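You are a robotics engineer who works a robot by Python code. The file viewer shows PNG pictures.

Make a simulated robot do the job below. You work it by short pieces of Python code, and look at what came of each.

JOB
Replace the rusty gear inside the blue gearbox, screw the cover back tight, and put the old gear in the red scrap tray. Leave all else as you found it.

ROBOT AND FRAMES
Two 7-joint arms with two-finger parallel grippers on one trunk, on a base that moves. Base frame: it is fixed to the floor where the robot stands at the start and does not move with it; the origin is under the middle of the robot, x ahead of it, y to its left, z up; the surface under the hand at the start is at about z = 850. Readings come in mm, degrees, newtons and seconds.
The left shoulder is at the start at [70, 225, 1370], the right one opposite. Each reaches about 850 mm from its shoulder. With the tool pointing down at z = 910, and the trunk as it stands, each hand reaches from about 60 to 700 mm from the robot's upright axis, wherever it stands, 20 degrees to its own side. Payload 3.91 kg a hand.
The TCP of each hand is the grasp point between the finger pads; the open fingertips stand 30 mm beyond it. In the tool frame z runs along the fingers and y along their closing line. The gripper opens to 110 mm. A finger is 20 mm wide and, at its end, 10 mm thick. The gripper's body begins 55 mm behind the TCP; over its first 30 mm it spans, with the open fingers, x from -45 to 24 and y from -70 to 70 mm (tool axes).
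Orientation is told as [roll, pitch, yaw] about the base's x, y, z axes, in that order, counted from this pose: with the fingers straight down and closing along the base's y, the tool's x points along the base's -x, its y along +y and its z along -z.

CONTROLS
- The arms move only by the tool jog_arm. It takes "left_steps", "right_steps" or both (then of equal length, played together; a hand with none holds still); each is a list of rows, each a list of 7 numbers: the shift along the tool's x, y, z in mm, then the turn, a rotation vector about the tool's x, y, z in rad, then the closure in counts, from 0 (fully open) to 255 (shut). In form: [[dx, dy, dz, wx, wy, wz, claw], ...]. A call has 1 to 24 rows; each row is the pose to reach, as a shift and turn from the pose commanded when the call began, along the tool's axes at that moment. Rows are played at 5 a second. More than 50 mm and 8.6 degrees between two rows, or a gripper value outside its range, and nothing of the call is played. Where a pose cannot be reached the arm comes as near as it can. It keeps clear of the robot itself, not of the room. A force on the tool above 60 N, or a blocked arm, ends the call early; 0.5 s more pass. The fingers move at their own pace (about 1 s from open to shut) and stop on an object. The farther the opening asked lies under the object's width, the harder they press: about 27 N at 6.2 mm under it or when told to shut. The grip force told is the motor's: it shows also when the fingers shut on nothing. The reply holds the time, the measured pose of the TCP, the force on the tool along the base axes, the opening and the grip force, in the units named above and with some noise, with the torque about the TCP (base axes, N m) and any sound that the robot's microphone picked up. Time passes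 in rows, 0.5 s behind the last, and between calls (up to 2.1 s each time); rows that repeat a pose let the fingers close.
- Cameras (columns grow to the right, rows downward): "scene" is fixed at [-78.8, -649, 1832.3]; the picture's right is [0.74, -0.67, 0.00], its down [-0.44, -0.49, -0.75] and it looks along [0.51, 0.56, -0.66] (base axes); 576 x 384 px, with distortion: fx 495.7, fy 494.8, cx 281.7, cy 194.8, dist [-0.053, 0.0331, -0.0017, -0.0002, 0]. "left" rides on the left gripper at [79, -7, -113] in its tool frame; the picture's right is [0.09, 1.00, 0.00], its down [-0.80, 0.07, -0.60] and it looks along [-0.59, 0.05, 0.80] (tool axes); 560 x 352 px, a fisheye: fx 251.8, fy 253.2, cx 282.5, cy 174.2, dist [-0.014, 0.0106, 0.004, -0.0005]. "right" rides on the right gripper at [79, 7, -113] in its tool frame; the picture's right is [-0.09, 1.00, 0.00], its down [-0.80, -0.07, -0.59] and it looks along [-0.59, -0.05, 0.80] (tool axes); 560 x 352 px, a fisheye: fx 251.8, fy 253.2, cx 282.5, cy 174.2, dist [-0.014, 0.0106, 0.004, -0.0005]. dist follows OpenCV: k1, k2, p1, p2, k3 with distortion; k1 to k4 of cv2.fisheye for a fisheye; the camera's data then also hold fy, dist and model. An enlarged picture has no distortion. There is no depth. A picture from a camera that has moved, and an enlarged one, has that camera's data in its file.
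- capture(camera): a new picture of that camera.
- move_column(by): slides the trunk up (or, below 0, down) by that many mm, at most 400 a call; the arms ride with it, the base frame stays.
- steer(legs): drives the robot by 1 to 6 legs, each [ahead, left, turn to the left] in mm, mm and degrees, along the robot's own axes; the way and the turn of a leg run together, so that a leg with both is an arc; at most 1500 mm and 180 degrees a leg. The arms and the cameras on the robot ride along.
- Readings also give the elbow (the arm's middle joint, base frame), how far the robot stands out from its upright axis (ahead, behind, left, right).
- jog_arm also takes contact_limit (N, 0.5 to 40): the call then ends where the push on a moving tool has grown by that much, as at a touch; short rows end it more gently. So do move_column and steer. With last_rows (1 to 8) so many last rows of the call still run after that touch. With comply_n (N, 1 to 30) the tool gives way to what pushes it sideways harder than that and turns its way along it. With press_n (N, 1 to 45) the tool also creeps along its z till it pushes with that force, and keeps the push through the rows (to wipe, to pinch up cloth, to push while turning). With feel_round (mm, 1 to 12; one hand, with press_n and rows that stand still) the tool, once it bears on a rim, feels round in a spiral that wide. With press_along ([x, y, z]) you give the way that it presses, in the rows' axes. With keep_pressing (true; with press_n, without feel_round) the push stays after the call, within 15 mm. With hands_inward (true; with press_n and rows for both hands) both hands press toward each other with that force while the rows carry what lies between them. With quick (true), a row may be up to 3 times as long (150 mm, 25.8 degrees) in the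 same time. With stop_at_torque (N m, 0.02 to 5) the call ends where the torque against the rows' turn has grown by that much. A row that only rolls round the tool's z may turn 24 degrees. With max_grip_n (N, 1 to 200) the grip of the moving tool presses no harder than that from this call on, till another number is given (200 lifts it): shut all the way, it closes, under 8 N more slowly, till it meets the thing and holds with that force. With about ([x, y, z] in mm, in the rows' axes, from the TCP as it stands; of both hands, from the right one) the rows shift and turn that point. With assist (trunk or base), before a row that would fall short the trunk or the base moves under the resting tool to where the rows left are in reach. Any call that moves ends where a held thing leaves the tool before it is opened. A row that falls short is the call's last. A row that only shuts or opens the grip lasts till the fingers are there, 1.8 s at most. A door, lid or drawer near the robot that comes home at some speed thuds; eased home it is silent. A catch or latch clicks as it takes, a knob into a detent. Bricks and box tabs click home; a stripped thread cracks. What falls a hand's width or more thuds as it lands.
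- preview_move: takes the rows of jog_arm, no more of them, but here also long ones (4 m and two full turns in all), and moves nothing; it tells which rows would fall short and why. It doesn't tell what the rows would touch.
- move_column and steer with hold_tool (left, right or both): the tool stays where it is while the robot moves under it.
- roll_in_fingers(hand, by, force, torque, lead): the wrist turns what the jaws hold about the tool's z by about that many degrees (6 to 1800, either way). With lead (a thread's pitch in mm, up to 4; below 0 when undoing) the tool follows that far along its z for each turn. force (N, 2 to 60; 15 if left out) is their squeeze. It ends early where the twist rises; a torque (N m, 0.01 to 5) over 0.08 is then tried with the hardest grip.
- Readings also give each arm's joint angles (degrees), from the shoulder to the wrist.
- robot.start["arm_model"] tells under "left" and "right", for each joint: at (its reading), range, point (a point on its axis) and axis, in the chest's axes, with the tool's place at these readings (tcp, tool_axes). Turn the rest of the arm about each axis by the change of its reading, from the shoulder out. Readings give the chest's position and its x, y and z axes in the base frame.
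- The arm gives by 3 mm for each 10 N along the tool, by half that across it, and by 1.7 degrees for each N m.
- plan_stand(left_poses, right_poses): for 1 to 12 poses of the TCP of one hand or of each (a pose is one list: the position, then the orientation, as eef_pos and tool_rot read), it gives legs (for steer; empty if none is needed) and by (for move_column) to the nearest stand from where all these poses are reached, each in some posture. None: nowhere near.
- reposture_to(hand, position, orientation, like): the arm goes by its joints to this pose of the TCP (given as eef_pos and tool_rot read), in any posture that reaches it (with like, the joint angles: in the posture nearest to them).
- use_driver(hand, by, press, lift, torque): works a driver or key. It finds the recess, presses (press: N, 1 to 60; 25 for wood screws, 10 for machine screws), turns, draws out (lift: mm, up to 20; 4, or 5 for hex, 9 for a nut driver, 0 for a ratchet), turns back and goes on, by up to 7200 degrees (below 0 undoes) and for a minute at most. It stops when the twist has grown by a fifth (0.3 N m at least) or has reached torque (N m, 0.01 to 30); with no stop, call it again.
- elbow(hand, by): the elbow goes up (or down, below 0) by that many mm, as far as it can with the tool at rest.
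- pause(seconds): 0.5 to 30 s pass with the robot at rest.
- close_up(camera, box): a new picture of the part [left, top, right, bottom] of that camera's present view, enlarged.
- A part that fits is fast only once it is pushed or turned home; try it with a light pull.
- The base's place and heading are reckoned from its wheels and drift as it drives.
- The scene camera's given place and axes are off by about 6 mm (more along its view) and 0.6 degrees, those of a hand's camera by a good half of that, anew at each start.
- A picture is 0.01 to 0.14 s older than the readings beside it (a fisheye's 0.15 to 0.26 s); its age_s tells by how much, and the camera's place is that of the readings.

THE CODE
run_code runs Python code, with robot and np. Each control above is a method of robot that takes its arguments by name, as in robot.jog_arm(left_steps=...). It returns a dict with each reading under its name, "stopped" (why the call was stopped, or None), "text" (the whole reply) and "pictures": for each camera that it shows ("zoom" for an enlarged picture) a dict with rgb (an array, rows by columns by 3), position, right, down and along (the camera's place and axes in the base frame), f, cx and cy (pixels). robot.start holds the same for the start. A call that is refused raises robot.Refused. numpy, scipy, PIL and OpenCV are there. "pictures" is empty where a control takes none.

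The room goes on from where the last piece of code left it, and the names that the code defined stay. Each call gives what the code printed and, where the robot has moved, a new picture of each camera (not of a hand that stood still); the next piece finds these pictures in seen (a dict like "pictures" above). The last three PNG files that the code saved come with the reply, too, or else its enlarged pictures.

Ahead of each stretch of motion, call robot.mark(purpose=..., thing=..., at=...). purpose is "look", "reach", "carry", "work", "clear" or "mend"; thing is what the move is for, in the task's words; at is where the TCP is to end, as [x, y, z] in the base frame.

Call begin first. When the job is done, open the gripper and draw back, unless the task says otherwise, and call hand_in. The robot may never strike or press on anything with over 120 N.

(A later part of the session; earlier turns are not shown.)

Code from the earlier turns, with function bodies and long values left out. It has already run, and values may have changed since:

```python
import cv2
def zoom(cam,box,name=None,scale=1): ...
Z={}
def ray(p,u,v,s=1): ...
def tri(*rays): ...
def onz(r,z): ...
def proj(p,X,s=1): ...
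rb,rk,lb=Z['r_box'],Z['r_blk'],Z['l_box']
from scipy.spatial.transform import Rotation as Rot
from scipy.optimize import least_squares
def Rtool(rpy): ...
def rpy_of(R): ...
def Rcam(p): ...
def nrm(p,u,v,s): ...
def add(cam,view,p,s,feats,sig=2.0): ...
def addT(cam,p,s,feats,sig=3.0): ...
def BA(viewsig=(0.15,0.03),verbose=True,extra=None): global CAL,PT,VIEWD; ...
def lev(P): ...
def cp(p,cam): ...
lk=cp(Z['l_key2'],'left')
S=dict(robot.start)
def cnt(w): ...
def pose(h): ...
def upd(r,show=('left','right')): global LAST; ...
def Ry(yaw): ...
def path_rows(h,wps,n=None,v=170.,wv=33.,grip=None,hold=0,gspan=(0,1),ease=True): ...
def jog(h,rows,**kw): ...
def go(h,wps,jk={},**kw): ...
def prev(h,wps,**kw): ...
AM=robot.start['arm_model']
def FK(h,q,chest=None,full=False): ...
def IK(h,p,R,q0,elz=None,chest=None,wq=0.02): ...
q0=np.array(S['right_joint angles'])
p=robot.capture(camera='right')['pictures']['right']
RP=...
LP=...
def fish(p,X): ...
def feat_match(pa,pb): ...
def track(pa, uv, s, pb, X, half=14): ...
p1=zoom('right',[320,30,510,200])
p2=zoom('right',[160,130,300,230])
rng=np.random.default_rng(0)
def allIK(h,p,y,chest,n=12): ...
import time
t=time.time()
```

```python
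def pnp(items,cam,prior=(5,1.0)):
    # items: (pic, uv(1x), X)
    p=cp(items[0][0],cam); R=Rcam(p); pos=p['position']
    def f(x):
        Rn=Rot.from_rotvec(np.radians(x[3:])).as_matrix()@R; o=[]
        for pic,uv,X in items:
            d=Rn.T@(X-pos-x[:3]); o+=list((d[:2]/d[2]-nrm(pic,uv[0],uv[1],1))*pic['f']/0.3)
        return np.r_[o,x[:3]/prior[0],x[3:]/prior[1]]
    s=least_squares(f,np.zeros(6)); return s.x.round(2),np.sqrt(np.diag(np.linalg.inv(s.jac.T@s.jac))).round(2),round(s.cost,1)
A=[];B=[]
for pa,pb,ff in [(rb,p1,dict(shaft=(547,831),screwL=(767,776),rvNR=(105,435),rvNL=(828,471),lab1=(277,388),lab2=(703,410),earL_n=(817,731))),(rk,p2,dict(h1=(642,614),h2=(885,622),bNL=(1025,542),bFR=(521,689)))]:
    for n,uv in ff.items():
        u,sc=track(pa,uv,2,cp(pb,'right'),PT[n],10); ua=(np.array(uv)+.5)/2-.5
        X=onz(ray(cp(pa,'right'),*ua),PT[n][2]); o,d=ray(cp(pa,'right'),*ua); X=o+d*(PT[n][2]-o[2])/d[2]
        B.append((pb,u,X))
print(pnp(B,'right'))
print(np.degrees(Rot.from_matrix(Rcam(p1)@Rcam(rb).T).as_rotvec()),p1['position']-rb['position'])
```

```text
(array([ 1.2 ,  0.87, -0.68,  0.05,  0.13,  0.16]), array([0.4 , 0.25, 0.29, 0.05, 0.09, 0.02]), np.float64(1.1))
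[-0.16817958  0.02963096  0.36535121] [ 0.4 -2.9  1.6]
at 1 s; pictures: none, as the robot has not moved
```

```python
def mkarm(h):
    m=AM[h]; A=np.array(m['axis']);A/=np.linalg.norm(A,axis=1)[:,None]
    K=np.array([[[0,-a[2],a[1]],[a[2],0,-a[0]],[-a[1],a[0],0]] for a in A])
    return A,K,np.array(m['point']),np.radians(m['at']),np.array(m['tcp']),np.array(m['tool_axes']).T,np.radians(m['range'])
ARM={h:mkarm(h) for h in ('left','right')}
def bFK(h,Q):
    A,K,Pp,at,tcp,TA,rg=ARM[h]; N=len(Q); R=np.tile(np.eye(3),(N,1,1)); t=np.zeros((N,3)); pts=[];ax=[]
    for i in range(7):
        pts.append(R@Pp[i]+t); ax.append(R@A[i]); d=(Q[:,i]-at[i])[:,None,None]
        Ri=np.eye(3)+np.sin(d)*K[i]+(1-np.cos(d))*(K[i]@K[i])
        t=np.einsum('nij,nj->ni',R,Pp[i]-Ri@Pp[i])+t; R=R@Ri
    return R@tcp+t,R@TA,np.stack(pts,1),np.stack(ax,1)
def bIK(h,pc,Rc,N=120,it=60,Q0=None,freeyaw=False):
    rg=ARM[h][6]; Q=rng.uniform(rg[:,0],rg[:,1],(N,7)) if Q0 is None else np.radians(np.array(Q0,float))
    for k in range(it):
        P,R,pts,ax=bFK(h,Q)
        if freeyaw: w=np.cross(R[:,:,2],Rc[:,2]); w=w*np.where((R[:,:,2]@Rc[:,2])<0,1/np.maximum(np.linalg.norm(w,axis=1),1e-6),1)[:,None]
        else: w=Rot.from_matrix(Rc@R.transpose(0,2,1)).as_rotvec()
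        e=np.c_[(pc-P)/300,w]; J=np.concatenate([np.cross(ax,P[:,None]-pts)/300,ax],2).transpose(0,2,1)
        if freeyaw: J[:,5,:]=0; e[:,5]=0
        for _ in range(2):
            dq=np.einsum('nji,nj->ni',J,np.linalg.solve(J@J.transpose(0,2,1)+1e-3*np.eye(6),e[...,None])[...,0])
            blk=((Q<=rg[:,0]+1e-6)&(dq<0))|((Q>=rg[:,1]-1e-6)&(dq>0)); J=J*(~blk)[:,None,:]
        dq/=np.maximum(1,np.abs(dq).max(1)/0.4)[:,None]; Q=np.clip(Q+dq,rg[:,0],rg[:,1])
    ok=np.linalg.norm(e,axis=1)<0.003
    return np.degrees(Q[ok]),pts[ok]
def chestfr(p,stand):
    x,y,hd,dz=stand; Rz=Rot.from_euler('z',hd,degrees=True).as_matrix()
    return Rz.T@(np.array(p,float)-[x,y,0])-[6,2.8,1370+dz],Rz
def marg(h,Q):
    rg=np.degrees(ARM[h][6]); return np.minimum(Q-rg[:,0],rg[:,1]-Q)[:,:6].min(1)
def best(h,p,stand,j6max=100):
    pc,Rz=chestfr(p,stand); Q,pts=bIK(h,pc,Ry(0),N=80,it=45,freeyaw=True)
    if not len(Q): return -99,None
    m=np.minimum(marg(h,Q),j6max+10-np.abs(Q[:,5])); i=m.argmax(); return int(m[i]),Q[i].round(0)
TR=dict(key=(567,-150,958),keyup=(567,-150,1030),sR=(478,84,1015),sL=(500,260,1015),rack=(585,-45,895),tray=(380,-60,930),gsL=(500,260,945),gear=(779,180,895))
TL=dict(gsR=(478,84,945),gsL=(500,260,945),rack=(579,-67,895),tray=(390,-45,930),cov=(489,172,990),park=(480,390,900),gear=(779,180,895))
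t=time.time()
print(list(TR),list(TL))
for stand in [(0,0,0,0),(0,0,0,75),(0,0,0,-150),(0,60,0,0),(0,60,0,75),(0,60,0,-100),(0,100,0,0),(0,100,0,75),(0,100,0,-100),(0,100,0,-200),(0,150,0,0),(0,150,0,-100)]:
    print(stand,[best('right',p,stand)[0] for p in TR.values()],[best('left',p,stand)[0] for p in TL.values()])
print(time.time()-t)
```

```text
['key', 'keyup', 'sR', 'sL', 'rack', 'tray', 'gsL', 'gear'] ['gsR', 'gsL', 'rack', 'tray', 'cov', 'park', 'gear']
(0, 0, 0, 0) [23, 20, 14, -99, 17, 19, -99, -99] [24, 23, 2, 22, 13, 21, -99]
(0, 0, 0, 75) [27, 22, 13, -99, 13, 26, -99, -99] [28, 29, -99, 18, 22, 30, -99]
(0, 0, 0, -150) [18, 13, 15, -99, 13, 17, -99, -99] [21, 10, 2, 23, 13, 14, -99]
(0, 60, 0, 0) [20, 14, 22, -99, 24, 19, -99, -99] [24, 20, -99, 13, 20, 28, -99]
(0, 60, 0, 75) [27, 21, 22, -99, 21, 21, -99, -99] [27, 25, -99, 13, 17, 33, -99]
(0, 60, 0, -100) [12, 15, 22, -99, 20, 13, -99, -99] [16, 19, -99, 13, 18, 17, -99]
(0, 100, 0, 0) [20, 15, 24, -99, 26, 14, -99, -99] [22, 23, -99, 6, 23, 24, -99]
(0, 100, 0, 75) [27, 18, 19, -99, 25, 27, -99, -99] [22, 28, -99, 7, 23, 31, -99]
(0, 100, 0, -100) [18, 10, 20, -99, 20, 13, -99, -99] [24, 6, -99, 6, 19, 20, -99]
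(0, 100, 0, -200) [11, 3, 23, -99, 16, 9, -99, -99] [23, 18, -99, 7, 11, 11, -99]
(0, 150, 0, 0) [23, 14, 17, 4, 28, 24, 5, -99] [15, 17, -99, -99, 24, 28, -99]
(0, 150, 0, -100) [18, 13, 21, 8, 21, 11, 8, -99] [13, 22, -99, -99, 20, 20, -99]
17.819756746292114
at 1 s; pictures: none, as the robot has not moved
```

```python
t=time.time()
def reachmap(h,nch=14,N=400000):
    A,K,Pp,at,tcp,TA,rg=ARM[h]
    M=np.full((40,60,24),-99.); QB=np.zeros((40,60,24,7))
    for c in range(nch):
        Q=np.zeros((N,7)); Q[:,:4]=rng.uniform(rg[:4,0],rg[:4,1],(N,4))
        R=np.tile(np.eye(3),(N,1,1)); tt=np.zeros((N,3))
        def step(R,tt,i,q):
            d=(q-at[i])[:,None,None]; Ri=np.eye(3)+np.sin(d)*K[i]+(1-np.cos(d))*(K[i]@K[i])
            return R@Ri,np.einsum('nij,nj->ni',R,Pp[i]-Ri@Pp[i])+tt
        for i in range(4): R,tt=step(R,tt,i,Q[:,i])
        dn=-R[:,2,:]  # down in link4 (reference) frame
        a5,a6=A[4],A[5]; b=np.cross(a5,a6)
        th=np.arctan2(-(dn@a6),dn@b); q5=at[4]+th; q5=(q5+np.pi/2)%np.pi-np.pi/2
        R,tt=step(R,tt,4,q5); dn=-R[:,2,:]; z0=TA[:,2]
        q6=at[5]+np.arctan2(dn@np.cross(a6,z0),dn@z0); q6=(q6+np.pi)%(2*np.pi)-np.pi
        R,tt=step(R,tt,5,q6); P=R@tcp+tt; Q[:,4]=q5;Q[:,5]=q6
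        Qd=np.degrees(Q); m=np.minimum(marg(h,Qd),110-np.abs(Qd[:,5]))
        I=np.round((P-[100,-600,-600])/[20,20,25]).astype(int)
        ok=(m>0)&(I>=0).all(1)&(I<M.shape).all(1); I=I[ok];m=m[ok];Qd=Qd[ok]; o=np.argsort(m); I=I[o];m=m[o];Qd=Qd[o]
        b=m>M[tuple(I.T)]; M[tuple(I[b].T)]=m[b]; QB[tuple(I[b].T)]=Qd[b]
    return M,QB
MR,QR=reachmap('right',20)
print(time.time()-t)
for iz in (6,10,14):
    print('z rel',-600+25*iz,'(rows x, cols y from -300 step 40)')
    for ix in range(6,36,2): print(100+20*ix,' '.join('%3d'%max(MR[ix,iy,iz],-1) for iy in range(15,45,2)))
```

```text
36.229108572006226
z rel -450 (rows x, cols y from -300 step 40)
220  18  16  15  16  17  20  22  22  18  15  10  12  10   4  -1
260  22  20  19  19  22  17  23  23  23  17  13  11   5   2  -1
300  23  23  22  24  24  23  23  24  23  19  14  11   8  -1  -1
340  28  27  26  24  24  23  25  24  25  20  15   8   6  -1  -1
380  27  26  26  25  25  23  25  25  23  20  14   7   2  -1  -1
420  27  27  26  26  24  24  25  25  24  19  12   7   0  -1  -1
460  28  26  23  25  21  24  24  23  22  15  10   4  -1  -1  -1
500  23  26  25  25  25  23  24  20  19  13   7  -1  -1  -1  -1
540  26  24  26  25  24  24  18  22  14   9   3  -1  -1  -1  -1
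580  24  24  23  24  24  24  21  16  11   3  -1  -1  -1  -1  -1
620  30  23  26  26  24  20  16  10   6  -1  -1  -1  -1  -1  -1
660  27  25  24  22  17  15  -1  -1  -1  -1  -1  -1  -1  -1  -1
700  -1  -1  -1  -1  -1  -1  -1  -1  -1  -1  -1  -1  -1  -1  -1
740  -1  -1  -1  -1  -1  -1  -1  -1  -1  -1  -1  -1  -1  -1  -1
780  -1  -1  -1  -1  -1  -1  -1  -1  -1  -1  -1  -1  -1  -1  -1
z rel -350 (rows x, cols y from -300 step 40)
220   2   0   0   1   2   5   9  15  18  13   8   5  -1   1  -1
260   8   5   5   7   7  10  13  19  22  15  11   6   1   0  -1
300  13  10  11  12  13  18  19  23  25  18  14   9   2   0  -1
340  17  16  17  18  20  21  24  25  25  21  13   9   2  -1  -1
380  16  19  19  21  20  22  23  24  25  19  14  10   1  -1  -1
420  16  18  20  20  21  17  19  19  22  18  14   8   1  -1  -1
460  18  20  16  20  21  22  23  23  24  18  12   5  -1  -1  -1
500  20  19  18  20  22  21  23  23  22  16  10   3  -1  -1  -1
540  19  17  21  22  20  22  21  21  19  10   3  -1  -1  -1  -1
580  21  20  19  13  20  21  20  17  14   4   0  -1  -1  -1  -1
620  18  19  19  19  19  18  17  12   8   2  -1  -1  -1  -1  -1
660  23  15  16  18  13  14  12   9   4  -1  -1  -1  -1  -1  -1
700  13  11  20  21  18   1  -1  -1  -1  -1  -1  -1  -1  -1  -1
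740  -1  -1  -1  -1  -1  -1  -1  -1  -1  -1  -1  -1  -1  -1  -1
780  -1  -1  -1  -1  -1  -1  -1  -1  -1  -1  -1  -1  -1  -1  -1
z rel -250 (rows x, cols y from -300 step 40)
220  -1  -1  -1  -1  -1  -1   1   8  13  16  12   5  -1  -1  -1
260  -1  -1  -1  -1  -1   3   7  13  18  20  12   9   0  -1  -1
300   5   4   3   4   5  10  13  18  23  18  16  10   3  -1  -1
340  12  11  10  11  12  17  19  25  26  22  15  11   3  -1  -1
380  18  17  15  17  20  21  22  24  26  21  15   9   2  -1  -1
420  20  15  14  19  20  21  23  25  25  20  13   9   0  -1  -1
460  15  12  16  19  19  20  21  23  21  18  14   6  -1  -1  -1
500  14  15  17  18  19  20  19  20  21  15  10   1  -1  -1  -1
540  14  10  16  16  18  15  17  21  19  12   4  -1  -1  -1  -1
580  15  16  16  13  18  18  13  18  13   5  -1  -1  -1  -1  -1
620  14  14  12  13  13  15  14  12   5   1  -1  -1  -1  -1  -1
660  11  10  10  11  11  11   8   6   1  -1  -1  -1  -1  -1  -1
700  14  14  14  16  -1  13  10  -1  -1  -1  -1  -1  -1  -1  -1
740  -1  -1  -1  -1  -1  -1  -1  -1  -1  -1  -1  -1  -1  -1  -1
780  -1  -1  -1  -1  -1  -1  -1  -1  -1  -1  -1  -1  -1  -1  -1
at 1 s; pictures: none, as the robot has not moved
```

```python
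Z['s_under']=zoom('scene',[40,150,330,384],'a.png',2)
Z['s_board']=zoom('scene',[280,100,500,320],'b.png',2)
for z in (200,250,300): print(z,[onz(ray(lk,u,v,2),z) for u,v in [(930,625),(1010,560),(1040,440),(800,600),(700,520),(590,355),(680,160),(865,195)]])
print('table edge',onz(ray(lk,2,380,2),850),onz(ray(lk,600,552,2),850),onz(ray(lk,1118,696,2),850))
```

```text
200 [array([243.1,  79.9, 200. ]), array([171.1, 195.2, 200. ]), array([ 67.4, 239.4, 200. ]), array([233.6, -91.9, 200. ]), array([ 170.4, -197.1,  200. ]), array([  51.1, -270.3,  200. ]), array([ -80.6, -116.7,  200. ]), array([-77.6,  66. , 200. ])]
250 [array([249.4,  95.8, 250. ]), array([180.9, 205.6, 250. ]), array([ 82.1, 247.7, 250. ]), array([240.3, -67.8, 250. ]), array([ 180.2, -168. ,  250. ]), array([  66.5, -237.7,  250. ]), array([-58.9, -91.5, 250. ]), array([-56. ,  82.5, 250. ])]
300 [array([255.7, 111.6, 300. ]), array([190.6, 216. , 300. ]), array([ 96.8, 255.9, 300. ]), array([247.1, -43.8, 300. ]), array([ 189.9, -139. ,  300. ]), array([  82. , -205.2,  300. ]), array([-37.1, -66.2, 300. ]), array([-34.4,  99.1, 300. ])]
table edge [ 281.7 -108.8  850. ] [312.8 126.7 850. ] [345. 386. 850.]
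at 1 s; pictures: a.png, b.png
```

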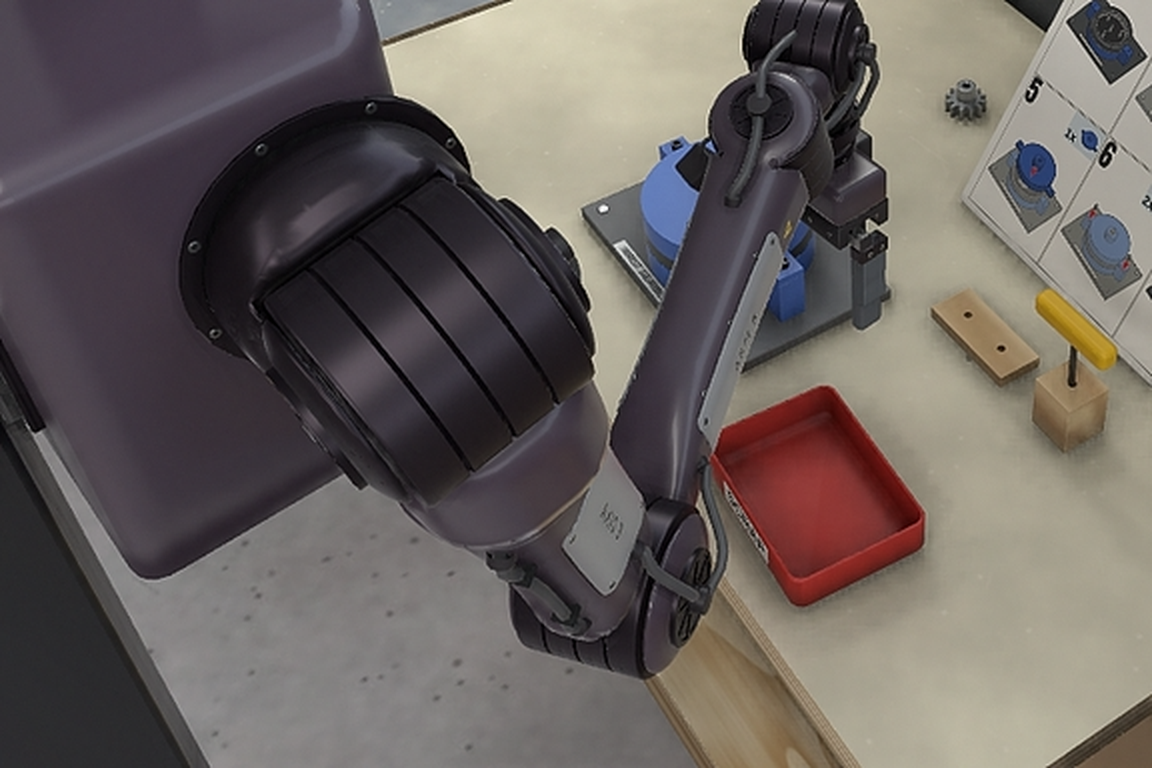

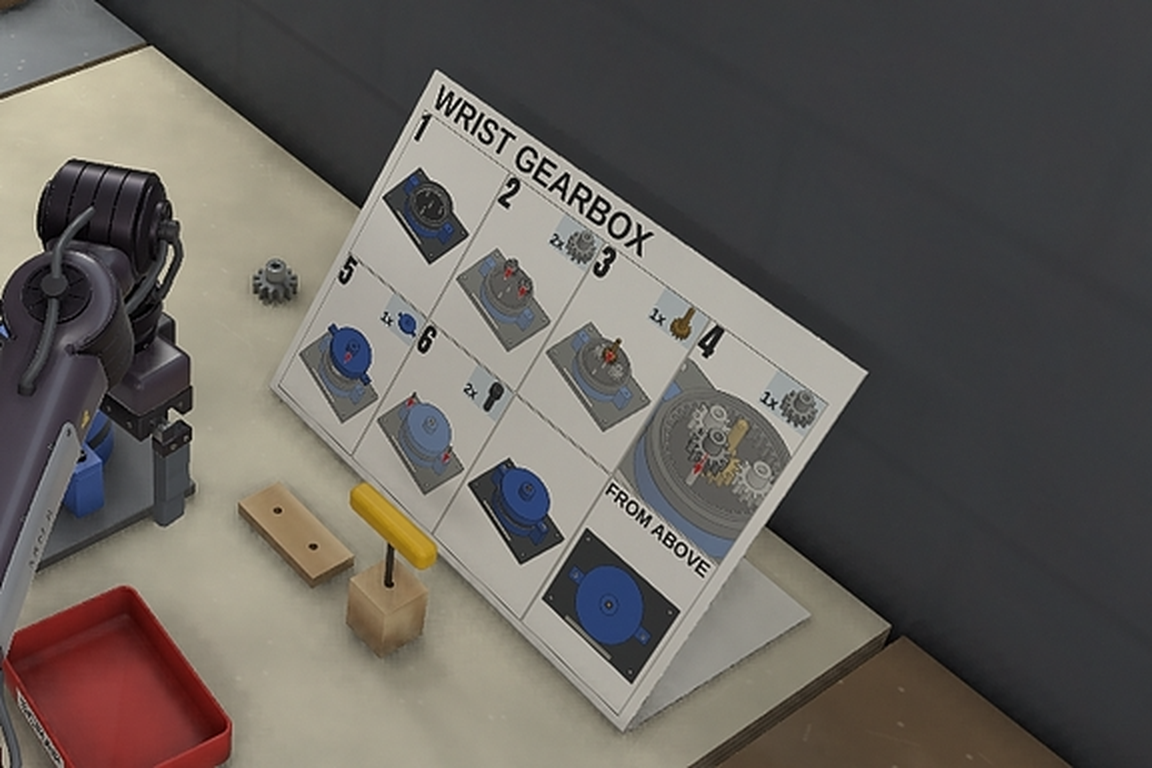

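```python
sb=cp(Z['s_board'],'scene'); su=cp(Z['s_under'],'scene')
BL=onz(ray(sb,272,388,2),850);BR=onz(ray(sb,625,731,2),850); e=(BL-BR)/np.linalg.norm(BL-BR); print(BL,BR)
for B,uv in ((BL,(436,70)),(BR,(868,373))):
    o,d=ray(sb,*uv,2); print('top',(o+d*((B-o)@e)/(d@e)).round(0))
print('tray rim',[onz(ray(su,u,v,2),882) for u,v in [(826,385),(926,515),(800,582)]],'bottom',onz(ray(su,803,606,2),850),onz(ray(su,926,545,2),850))
from scipy.ndimage import map_coordinates, grey_closing
MS=grey_closing(np.maximum(MR,-10),size=(2,2,2))
def mm(h,p,stand):
    pc,_=chestfr(p,stand)
    if h=='left': pc=pc*[1,-1,1]-[0,5.4,0]
    return float(map_coordinates(MS,((pc-[100,-600,-600])/[20,20,25])[:,None],order=1,cval=-10)[0])
TR=dict(key=(567,-150,958),keyup=(567,-150,1030),sR=(478,84,1015),sL=(500,260,1015))
TL=dict(gsR=(478,84,945),gsL=(500,260,945),tray=(380,-35,930),cov=(489,172,990),park=(500,400,900),gear=(779,180,895))
out=[]
for x in range(60,161,20):
  for y in range(60,221,10):
    for hd in (-15,-10,-5,0,5,10,15,20):
      for dz in (0,-50,-100,-150,-200):
        s_=(x,y,hd,dz); m=[mm('right',p,s_) for p in TR.values()]+[mm('left',p,s_) for p in TL.values()]
        out.append((min(m),s_,np.round(m)))
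out.sort(key=lambda a:-a[0])
for o in out[:14]: print(o)
for hd in (0,):
    for o in [o for o in out if o[1][2]==hd][:6]: print(o)
```

```text
[687.4  88.8 850. ] [ 625.3 -326.5  850. ]
top [ 833.   67. 1114.]
top [ 775. -349. 1110.]
tray rim [array([436.1, -16.1, 882. ]), array([ 410.4, -156.9,  882. ]), array([ 307.4, -139.3,  882. ])] bottom [ 309.4 -138.6  850. ] [ 408.8 -159.5  850. ]
(10.798829136221759, (140, 130, 0, 0), array([23., 18., 24., 11., 21., 24., 11., 24., 30., 11.]))
(10.677816904427843, (160, 100, 5, 0), array([23., 18., 23., 11., 21., 24., 11., 24., 30., 12.]))
(10.651990370830566, (160, 130, 0, 0), array([23., 18., 23., 11., 21., 24., 11., 24., 30., 16.]))
(10.637660131068918, (160, 110, 5, 0), array([23., 18., 22., 12., 20., 25., 11., 24., 30., 11.]))
(10.468427094665463, (160, 140, 0, 0), array([23., 18., 22., 13., 20., 24., 10., 24., 30., 14.]))
(10.263859480427616, (140, 140, 0, 0), array([23., 18., 24., 12., 20., 25., 10., 24., 30., 10.]))
(10.241451759546193, (160, 160, -5, 0), array([23., 18., 23., 11., 21., 24., 10., 24., 29., 19.]))
(10.197227815954927, (160, 150, 0, 0), array([23., 18., 21., 13., 19., 24., 10., 24., 29., 13.]))
(10.121932663494263, (140, 160, -5, 0), array([24., 19., 24., 11., 22., 24., 10., 24., 30., 15.]))
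(10.116494838340785, (140, 120, 0, 0), array([23., 18., 25., 10., 23., 24., 11., 24., 29., 12.]))
(10.06994392618855, (160, 90, 5, 0), array([23., 18., 24., 10., 22., 24., 10., 24., 29., 12.]))
(9.981832104568257, (160, 180, -10, 0), array([24., 20., 24., 10., 22., 23., 10., 24., 28., 24.]))
(9.898745543632367, (160, 150, -5, 0), array([23., 19., 24., 10., 22., 24., 11., 24., 30., 20.]))
(9.882256691382345, (160, 120, 0, 0), array([23., 19., 24., 10., 22., 24., 11., 24., 30., 17.]))
(10.798829136221759, (140, 130, 0, 0), array([23., 18., 24., 11., 21., 24., 11., 24., 30., 11.]))
(10.651990370830566, (160, 130, 0, 0), array([23., 18., 23., 11., 21., 24., 11., 24., 30., 16.]))
(10.468427094665463, (160, 140, 0, 0), array([23., 18., 22., 13., 20., 24., 10., 24., 30., 14.]))
(10.263859480427616, (140, 140, 0, 0), array([23., 18., 24., 12., 20., 25., 10., 24., 30., 10.]))
(10.197227815954927, (160, 150, 0, 0), array([23., 18., 21., 13., 19., 24., 10., 24., 29., 13.]))
(10.116494838340785, (140, 120, 0, 0), array([23., 18., 25., 10., 23., 24., 11., 24., 29., 12.]))
at 1 s; pictures: none, as the robot has not moved
```

```python
np.set_printoptions(suppress=True,linewidth=170)
def family(h,p,R,stand,k=10):
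    pc,Rz=chestfr(p,stand); 
    if np.isscalar(R): R=Ry(R)
    Q,pts=bIK(h,pc,Rz.T@R,N=250,it=70)
    if not len(Q): print('  none'); return
    el=pts[:,3]; o=np.argsort(el[:,2]); Q=Q[o]; el=el[o]; m=marg(h,Q); last=None
    for q,e,mi in zip(Q,el,m):
        if last is None or np.abs(q-last).max()>25: print('  ',q.round(0),e.round(0),int(mi)); last=q
ST=(140,140,0,0)
for n,p,y in [('mid',(505,-85,1050),45),('key',(567,-150,958),83),('sR',(478,84,1015),83),('sL',(500,260,1015),83)]:
    print(n); family('right',p,y,ST)
```

```text
mid
   [ 82.  61. -93. 124. -84.  -9. 108.] [ 228. -479.  -23.] 0
   [ 111.   55. -127.  126.  -68.   -2.  112.] [ 242. -465.   54.] 16
   [-66. 127.  49. 126. -65.  -1. 113.] [ 245. -460.   66.] 0
   [ 114.   53. -131.  126.  -65.   -1.  113.] [ 245. -460.   66.] 15
   [-66. 127.  49. 126. -65.  -1. 113.] [ 245. -460.   66.] 0
   [ 115.   53. -132.  127.  -64.   -0.  113.] [ 245. -458.   70.] 14
   [-63. 128.  45. 127. -62.   0. 114.] [ 247. -454.   78.] 3
   [ 120.   50. -139.  127.  -59.    1.  114.] [ 249. -448.   90.] 8
   [-59. 131.  40. 127. -59.   2. 115.] [ 249. -447.   92.] 6
   [ 123.   48. -142.  127.  -56.    2.  115.] [ 251. -441.  102.] 4
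   [-56. 133.  36. 127. -55.   3. 116.] [ 252. -438.  106.] 9
   [ 124.   47. -144.  127.  -55.    3.  116.] [ 252. -438.  106.] 3
   [-56. 134.  36. 127. -55.   3. 116.] [ 252. -437.  108.] 10
key
   [  -2.    1.    9.  108.    4. -106.  -96.] [  74. -235. -301.] 9
   [   0.   -6.   19.  107.  -22. -106.  -80.] [  86. -201. -299.] 8
   [  -2.    6.    2.  107.   23. -106. -107.] [  75. -261. -299.] 8
   [   1.   -8.   21.  107.  -28. -107.  -77.] [  90. -194. -298.] 8
   [  -1.   10.   -2.  106.   34. -107. -114.] [  79. -278. -296.] 7
   [   3.  -10.   24.  106.  -36. -108.  -72.] [  98. -184. -296.] 7
   [  -1.   11.   -4.  106.   38. -108. -116.] [  81. -284. -295.] 7
   [   5.  -12.   28.  105.  -44. -109.  -67.] [ 107. -173. -293.] 6
   [   0.   14.   -7.  105.   47. -109. -121.] [  87. -298. -292.] 5
   [   6.  -14.   30.  104.  -50. -110.  -64.] [ 114. -166. -290.] 5
   [   2.   17.  -11.  104.   55. -111. -125.] [  94. -311. -288.] 4
   [   8.  -16.   34.  103.  -57. -111.  -60.] [ 125. -157. -286.] 3
   [   3.   19.  -13.  103.   60. -112. -128.] [  99. -320. -284.] 3
   [  10.  -17.   36.  103.  -61. -112.  -58.] [ 131. -152. -283.] 2
   [   3.   20.  -15.  102.   63. -113. -129.] [ 101. -325. -282.] 2
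   [  13.  -19.   41.  101.  -70. -115.  -53.] [ 147. -140. -276.] 0
   [   5.   23.  -19.  101.   71. -115. -133.] [ 110. -339. -276.] 0
   [  13.  -19.   41.  101.  -71. -115.  -53.] [ 147. -140. -276.] 0
   [ 45.  57. -60.  98. -84. -24.  41.] [ 199. -470. -118.] 0
   [ 64.  60. -86. 100. -75. -16.  45.] [ 217. -478.  -71.] 9
   [  93.   56. -124.  103.  -59.   -5.   52.] [ 248. -467.   -1.] 23
   [107. -23. 144. 106.  41.   4. 110.] [ 338. -122.   67.] 0
   [-66. 142.  22. 106. -36.   6.  66.] [ 291. -409.   81.] 0
sR
   [  -7.    4.  -32.  123.    0. -115.  -51.] [  49. -238. -300.] 0
   [ 78.  26. -97. 116. -84. -15.  97.] [ 337. -342.  -58.] 0
   [ 104.   17. -123.  119.  -58.   -2.  105.] [ 351. -301.   60.] 23
sL
   [  11.  -13.  -49.   95.    1. -112.  -33.] [ 135. -145. -281.] 3
   [  17.  -10.  -58.   93.   26. -113.  -49.] [ 163. -160. -276.] 2
   [   6.  -20.  -37.   93.  -32. -114.  -13.] [ 110. -112. -274.] 1
   [  22.   -8.  -64.   92.   42. -115.  -59.] [ 185. -166. -269.] 0
   [ 79.  -8. -96.  82. -84. -10.  97.] [ 354. -166.  -58.] 0
   [ 103.  -15. -120.   89.  -57.   13.  112.] [ 345. -133.   54.] 7
at 1 s; pictures: none, as the robot has not moved
```

```python
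qa=np.array(S['right_joint angles'])
for tgt,y,qg in [((365,-225,1050),45,[111,55,-127,126,-68,-2,112]),((400,-260,1060),60,[105,58,-125,118,-65,-3,85])]:
    qb,e,el=IK('right',np.array(tgt,float),y,np.array(qg,float)); print(qb,e,el)
    for a in np.linspace(0,1,11):
        P,R,pts=FK('right',qa+(qb-qa)*a,None,True); print(round(a,1),P.round(0),'z',R[:,2].round(2),'tip',(P+30*R[:,2]).round(0),'el',pts[3].round(0))
```

```text
[ 110.8   55.  -126.7  126.2  -67.4   -1.6  112. ] 0.0 [ 249. -462. 1425.]
0.0 [ 442.    1. 1012.] z [ 0. -0. -1.] tip [442.   1. 982.] el [ 151. -177. 1084.]
0.1 [ 499.   30. 1072.] z [ 0.39 -0.   -0.92] tip [ 511.   29. 1044.] el [ 198. -206. 1098.]
0.2 [ 525.   66. 1125.] z [ 0.65  0.09 -0.76] tip [ 545.   69. 1103.] el [ 241. -237. 1122.]
0.3 [ 525.   99. 1158.] z [ 0.77  0.24 -0.6 ] tip [ 548.  106. 1140.] el [ 277. -267. 1155.]
0.4 [ 510.  117. 1161.] z [ 0.76  0.38 -0.52] tip [ 533.  128. 1146.] el [ 304. -298. 1195.]
0.5 [ 492.  109. 1141.] z [ 0.69  0.47 -0.55] tip [ 512.  123. 1124.] el [ 321. -328. 1239.]
0.6 [ 476.   72. 1108.] z [ 0.59  0.48 -0.65] tip [ 493.   87. 1088.] el [ 327. -358. 1285.]
0.7 [ 461.    9. 1075.] z [ 0.48  0.39 -0.78] tip [ 475.   21. 1051.] el [ 321. -387. 1329.]
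0.8 [ 441.  -70. 1053.] z [ 0.35  0.26 -0.9 ] tip [ 452.  -63. 1026.] el [ 305. -414. 1369.]
0.9 [ 410. -153. 1045.] z [ 0.19  0.11 -0.98] tip [ 416. -150. 1016.] el [ 280. -439. 1401.]
1.0 [ 365. -224. 1050.] z [ 0.  0. -1.] tip [ 365. -224. 1020.] el [ 249. -461. 1425.]
[ 109.7   59.  -123.3  118.8  -71.1    1.1   87. ] 0.0 [ 234. -474. 1417.]
0.0 [ 442.    1. 1012.] z [ 0. -0. -1.] tip [442.   1. 982.] el [ 151. -177. 1084.]
0.1 [ 501.   24. 1065.] z [ 0.38 -0.01 -0.93] tip [ 513.   24. 1037.] el [ 198. -209. 1098.]
0.2 [ 533.   55. 1113.] z [ 0.64  0.06 -0.77] tip [ 552.   57. 1090.] el [ 240. -241. 1122.]
0.3 [ 540.   82. 1142.] z [ 0.76  0.2  -0.62] tip [ 563.   88. 1123.] el [ 275. -274. 1155.]
0.4 [ 535.   93. 1144.] z [ 0.77  0.32 -0.55] tip [ 558.  103. 1128.] el [ 302. -306. 1195.]
0.5 [ 525.   79. 1126.] z [ 0.71  0.4  -0.58] tip [ 546.   91. 1109.] el [ 317. -338. 1239.]
0.6 [ 515.   37. 1097.] z [ 0.62  0.4  -0.68] tip [ 534.   49. 1077.] el [ 321. -369. 1284.]
0.7 [ 503.  -30. 1071.] z [ 0.51  0.32 -0.8 ] tip [ 518.  -21. 1047.] el [ 313. -399. 1328.]
0.8 [ 483. -112. 1055.] z [ 0.37  0.19 -0.91] tip [ 494. -106. 1028.] el [ 294. -426. 1366.]
0.9 [ 449. -193. 1052.] z [ 0.2   0.07 -0.98] tip [ 455. -191. 1023.] el [ 267. -451. 1396.]
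1.0 [ 400. -260. 1060.] z [-0. -0. -1.] tip [ 400. -260. 1030.] el [ 234. -473. 1417.]
at 1 s; pictures: none, as the robot has not moved
```

```python
robot.mark(purpose='reach',thing='hex key',at=[566,-149,958])
r=upd(robot.reposture_to(hand='right',position=[365,-225,1050],orientation=[0,0,45],like=[110.8,55,-126.7,126.2,-67.4,-1.6,112]),('right',))
print(r['right_elbow'],r['chest position'])
ok=r['stopped'] is None and np.linalg.norm(np.array(r['right_eef_pos'])-[365,-225,1050])<8
if ok:
    r=upd(robot.steer(legs=[[140,140,0]])); print(r['text'])
```

```text
t 5.5 stopped None
  right [363.9, -225.9, 1049.4] [0.0, 0.2, 45.2] F [0.2, 0.1, -0.4] T [-0.01, -0.03, 0.03] w 103.0 g 0.0 q [111.2, 55.8, -126.7, 127.0, -67.9, -1.6, 111.8]
[244.4, -462.2, 1426.2] [4.5, 1.1, 1368.4]
t 11.2 stopped stopped in leg 1: the robot was blocked (the scanner: something stands in the base's way); the commanded pose is now the measured one
  left [541.3, 500.6, 1136.6] [-0.1, 0.1, -0.2] F [-0.4, -0.3, 0.8] T [-0.03, -0.02, 0.03] w 110.1 g 0.1 q [-32.5, 127.0, 14.3, 101.3, -60.2, 25.4, 123.5]
  right [448.7, -141.8, 1050.4] [0.1, 0.2, 44.7] F [0.4, 0.7, -0.4] T [0.0, 0.01, -0.02] w 103.0 g 0.2 q [111.1, 55.8, -126.6, 126.8, -67.9, -1.6, 112.1]
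   stops so far 1
   stopped in leg 1 the robot was blocked (the scanner: something stands in the base's way); the commanded pose is now the measured one
clock: 11.2
left_eef_pos: [541.3, 500.6, 1136.6]
left_tool_rot: [-0.1, 0.1, -0.2]
left_force: [-0.4, -0.3, 0.8]
left_wrist_torque: [-0.03, -0.02, 0.03]
left_width: 110.1
left_grip_force: 0.1
left_joint angles: [-32.5, 127.0, 14.3, 101.3, -60.2, 25.4, 123.5]
left_elbow: [266.2, 545.3, 1513.3]
right_eef_pos: [448.7, -141.8, 1050.4]
right_tool_rot: [0.1, 0.2, 44.7]
right_force: [0.4, 0.7, -0.4]
right_wrist_torque: [0.0, 0.01, -0.02]
right_width: 103.0
right_grip_force: 0.2
right_joint angles: [111.1, 55.8, -126.6, 126.8, -67.9, -1.6, 112.1]
right_elbow: [328.1, -381.4, 1424.7]
trunk travel left (down, up): [-865.0, 75.0]
robot x, y, heading: [81.4, 83.5, -0.3]
stands out: [509.0, 265.0, 539.0, 538.0]
chest position: [88.5, 84.0, 1370.0]
chest axes: [[1.0, -0.0011, -0.0036], [0.0011, 1.0, -0.0005], [0.0036, 0.0005, 1.0]]
stops so far: 1
stopped in leg 1: the robot was blocked (the scanner: something stands in the base's way); the commanded pose is now the measured one
at 11 s; pictures: scene, right, left
```

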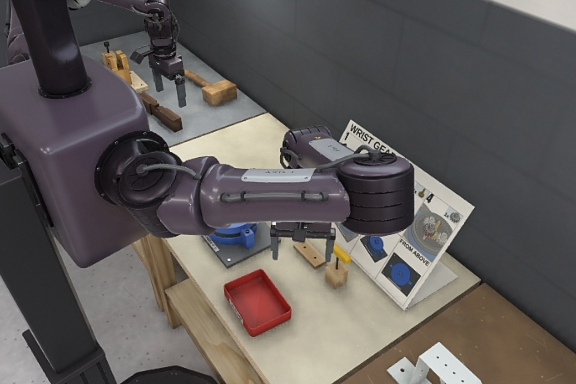

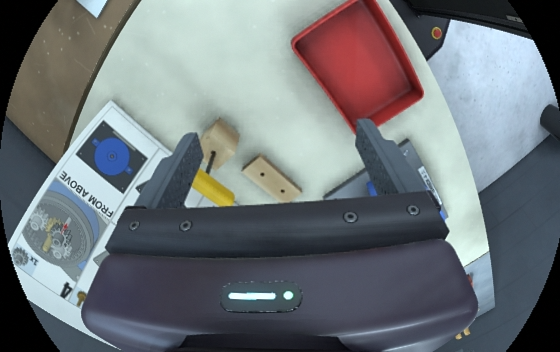

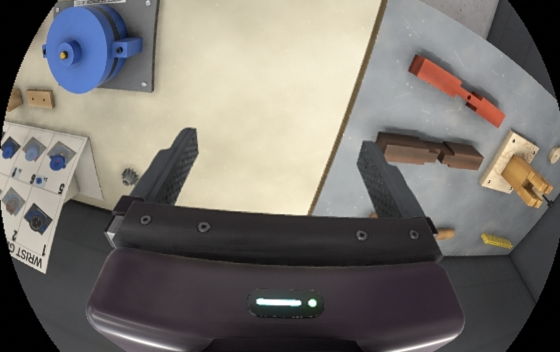

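```python
def mmz(h,p,s3,dzs=(0,-50,-100,-150,-200,-250)):
    v=[mm(h,p,(*s3,dz)) for dz in dzs]; i=int(np.argmax(v)); return v[i],dzs[i]
out=[]
for y in range(80,261,10):
    for hd in (-20,-15,-10,-7,-3,0,5,10,15):
        x=78+0.128*(y-83.5); s3=(x,y,hd)
        m=[mmz('right',p,s3) for p in TR.values()]+[mmz('left',p,s3) for p in TL.values()]
        out.append((min(a[0] for a in m),np.round(s3),[int(a[0]) for a in m],[a[1] for a in m]))
out.sort(key=lambda a:-a[0]); print(list(TR),list(TL))
for o in out[:12]: print(o)
zoom('scene',[100,230,300,384],'a.png',2)
zoom('right',[180,130,260,215],'b.png',2)
```

```text
['key', 'keyup', 'sR', 'sL'] ['gsR', 'gsL', 'tray', 'cov', 'park', 'gear']
(10.55485565590757, array([ 85., 140.,  -3.]), [24, 19, 26, 10, 26, 24, 10, 25, 28, 13], [0, 0, -200, -250, -250, 0, 0, -200, 0, -200])
(10.069345867964667, array([ 83., 120.,   0.]), [24, 19, 26, 10, 26, 24, 11, 25, 29, 10], [0, 0, -200, -100, -250, 0, 0, -200, 0, -250])
(9.794718957651135, array([ 84., 130.,   0.]), [24, 19, 25, 11, 25, 24, 10, 25, 28, 9], [0, 0, -200, -200, -250, 0, 0, -200, 0, -250])
(9.70427260830077, array([ 87., 150.,  -3.]), [24, 19, 25, 11, 25, 24, 9, 25, 28, 11], [0, 0, -200, -250, -250, 0, 0, -200, 0, -250])
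(9.577313876245698, array([ 90., 180., -10.]), [23, 20, 26, 9, 27, 23, 9, 24, 29, 17], [0, 0, -200, -250, -250, 0, 0, -200, 0, -100])
(9.51983321828022, array([ 88., 160.,  -7.]), [24, 20, 26, 9, 27, 24, 10, 24, 29, 15], [0, 0, -200, -250, -250, 0, 0, -200, 0, -150])
(9.176219153383535, array([ 89., 170.,  -7.]), [24, 20, 26, 11, 26, 24, 9, 25, 28, 15], [0, 0, -200, -250, -250, 0, 0, -200, 0, -150])
(8.7316171692066, array([ 85., 140.,   0.]), [24, 19, 24, 13, 23, 24, 9, 26, 28, 8], [0, 0, -200, -200, -200, 0, 0, -200, 0, -250])
(8.633355284803374, array([ 88., 160.,  -3.]), [24, 19, 24, 14, 23, 24, 8, 25, 28, 11], [0, 0, -200, -200, -200, 0, 0, -200, 0, -250])
(8.49302485042213, array([ 84., 130.,  -3.]), [24, 20, 26, 8, 27, 24, 11, 24, 29, 13], [0, 0, -200, -250, -250, 0, 0, -200, 0, -200])
(8.263972640436254, array([ 81., 110.,   0.]), [24, 19, 26, 8, 27, 24, 11, 24, 29, 11], [0, 0, -200, -100, -250, 0, 0, -200, 0, -200])
(8.106472801605452, array([ 92., 190., -10.]), [24, 20, 26, 11, 26, 23, 8, 25, 29, 15], [0, 0, -200, -200, -250, 0, 0, -200, 0, -100])
at 11 s; pictures: a.png, b.png
```

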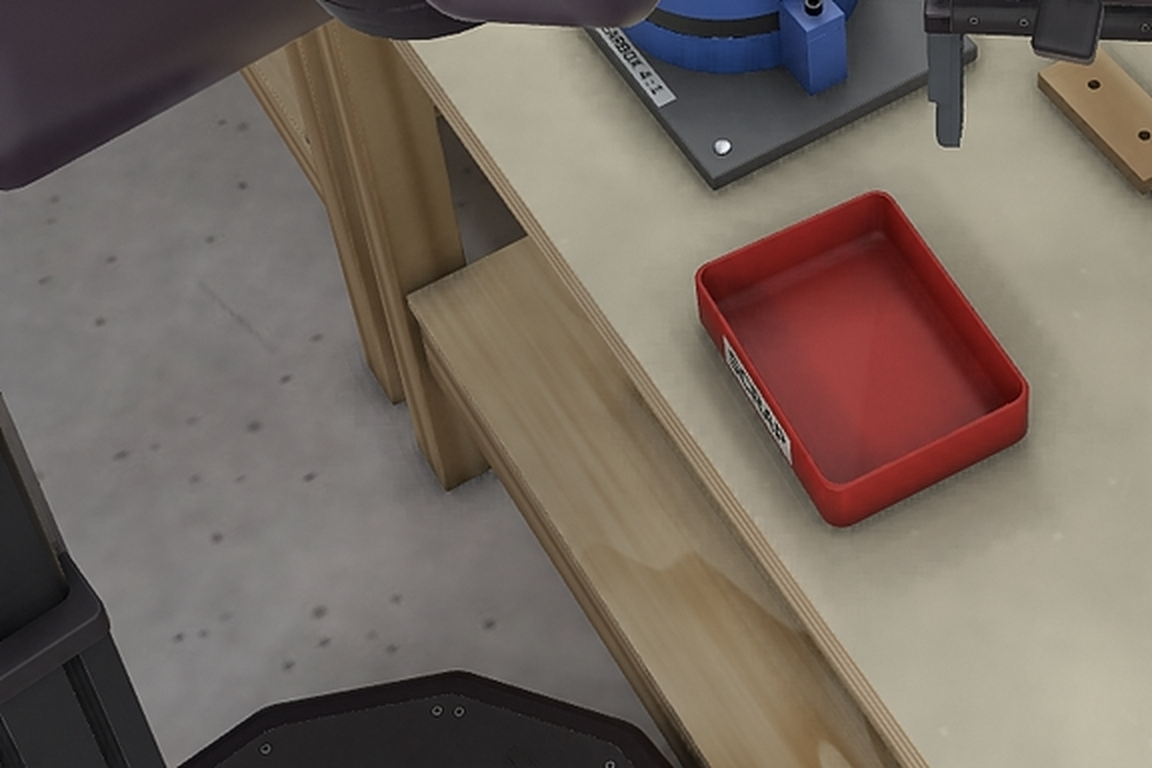

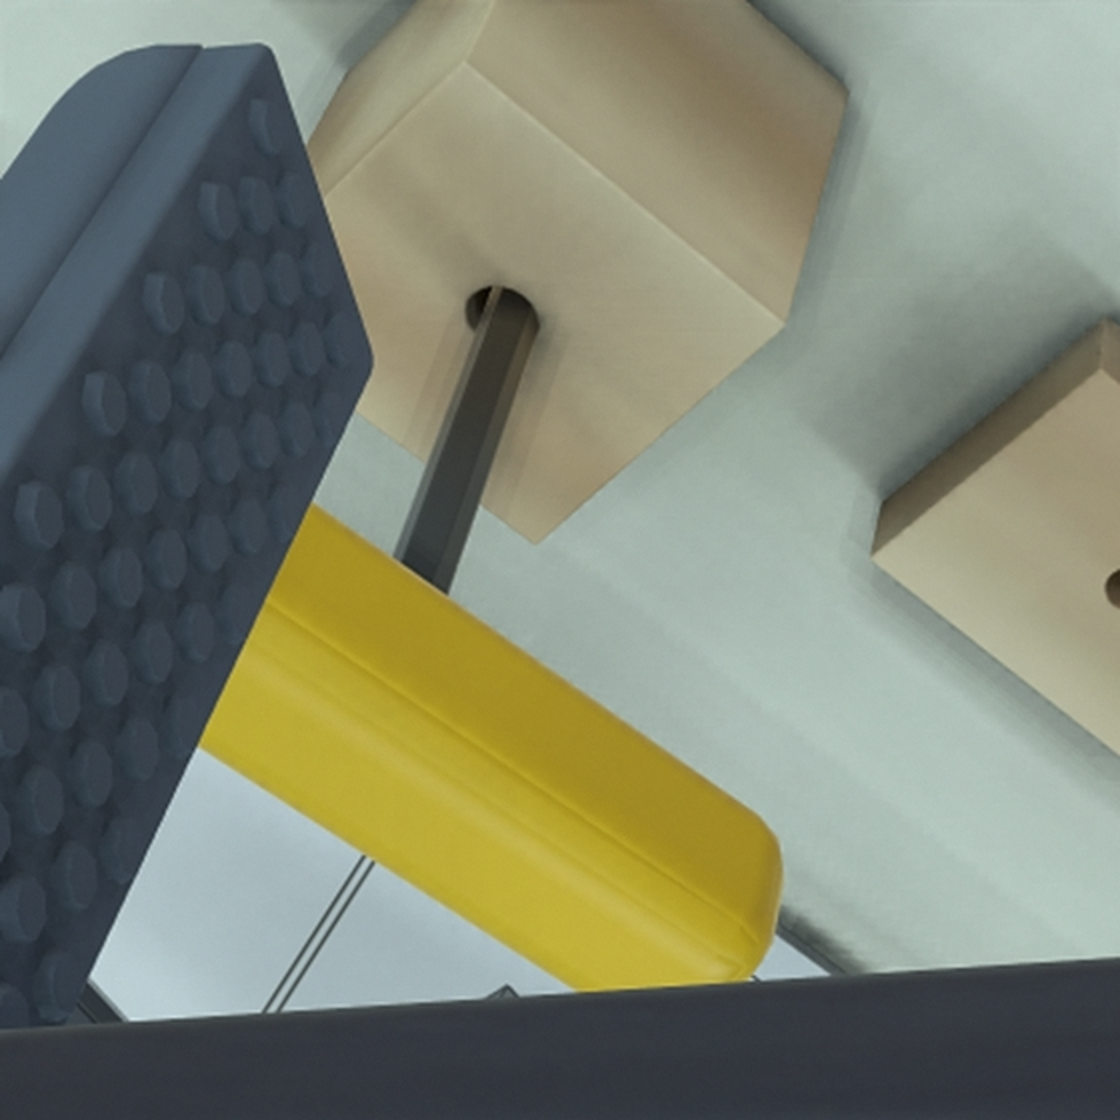

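```python
Z['r1_key']=zoom('right',[180,130,260,215])
Z['r1_blk']=zoom('right',[235,145,305,210],'a.png',2)
Z['l1_box']=zoom('left',[55,20,160,100],'b.png',2)
Z['l1_gear']=zoom('left',[112,160,150,196],'c.png',2)
for k in ['r1_key','r1_blk','l1_box','l1_gear']: print(k,Z[k]['f'],Z[k]['position'])
```

```text
r1_key 1554.1 [ 387.4 -193.1 1163.3]
r1_blk 1982.3 [ 387.4 -193.1 1163.3]
l1_box 547.3 [ 462.8  493.3 1248.8]
l1_gear 2089.0 [ 462.8  493.3 1248.8]
at 11 s; pictures: a.png, b.png, c.png
```

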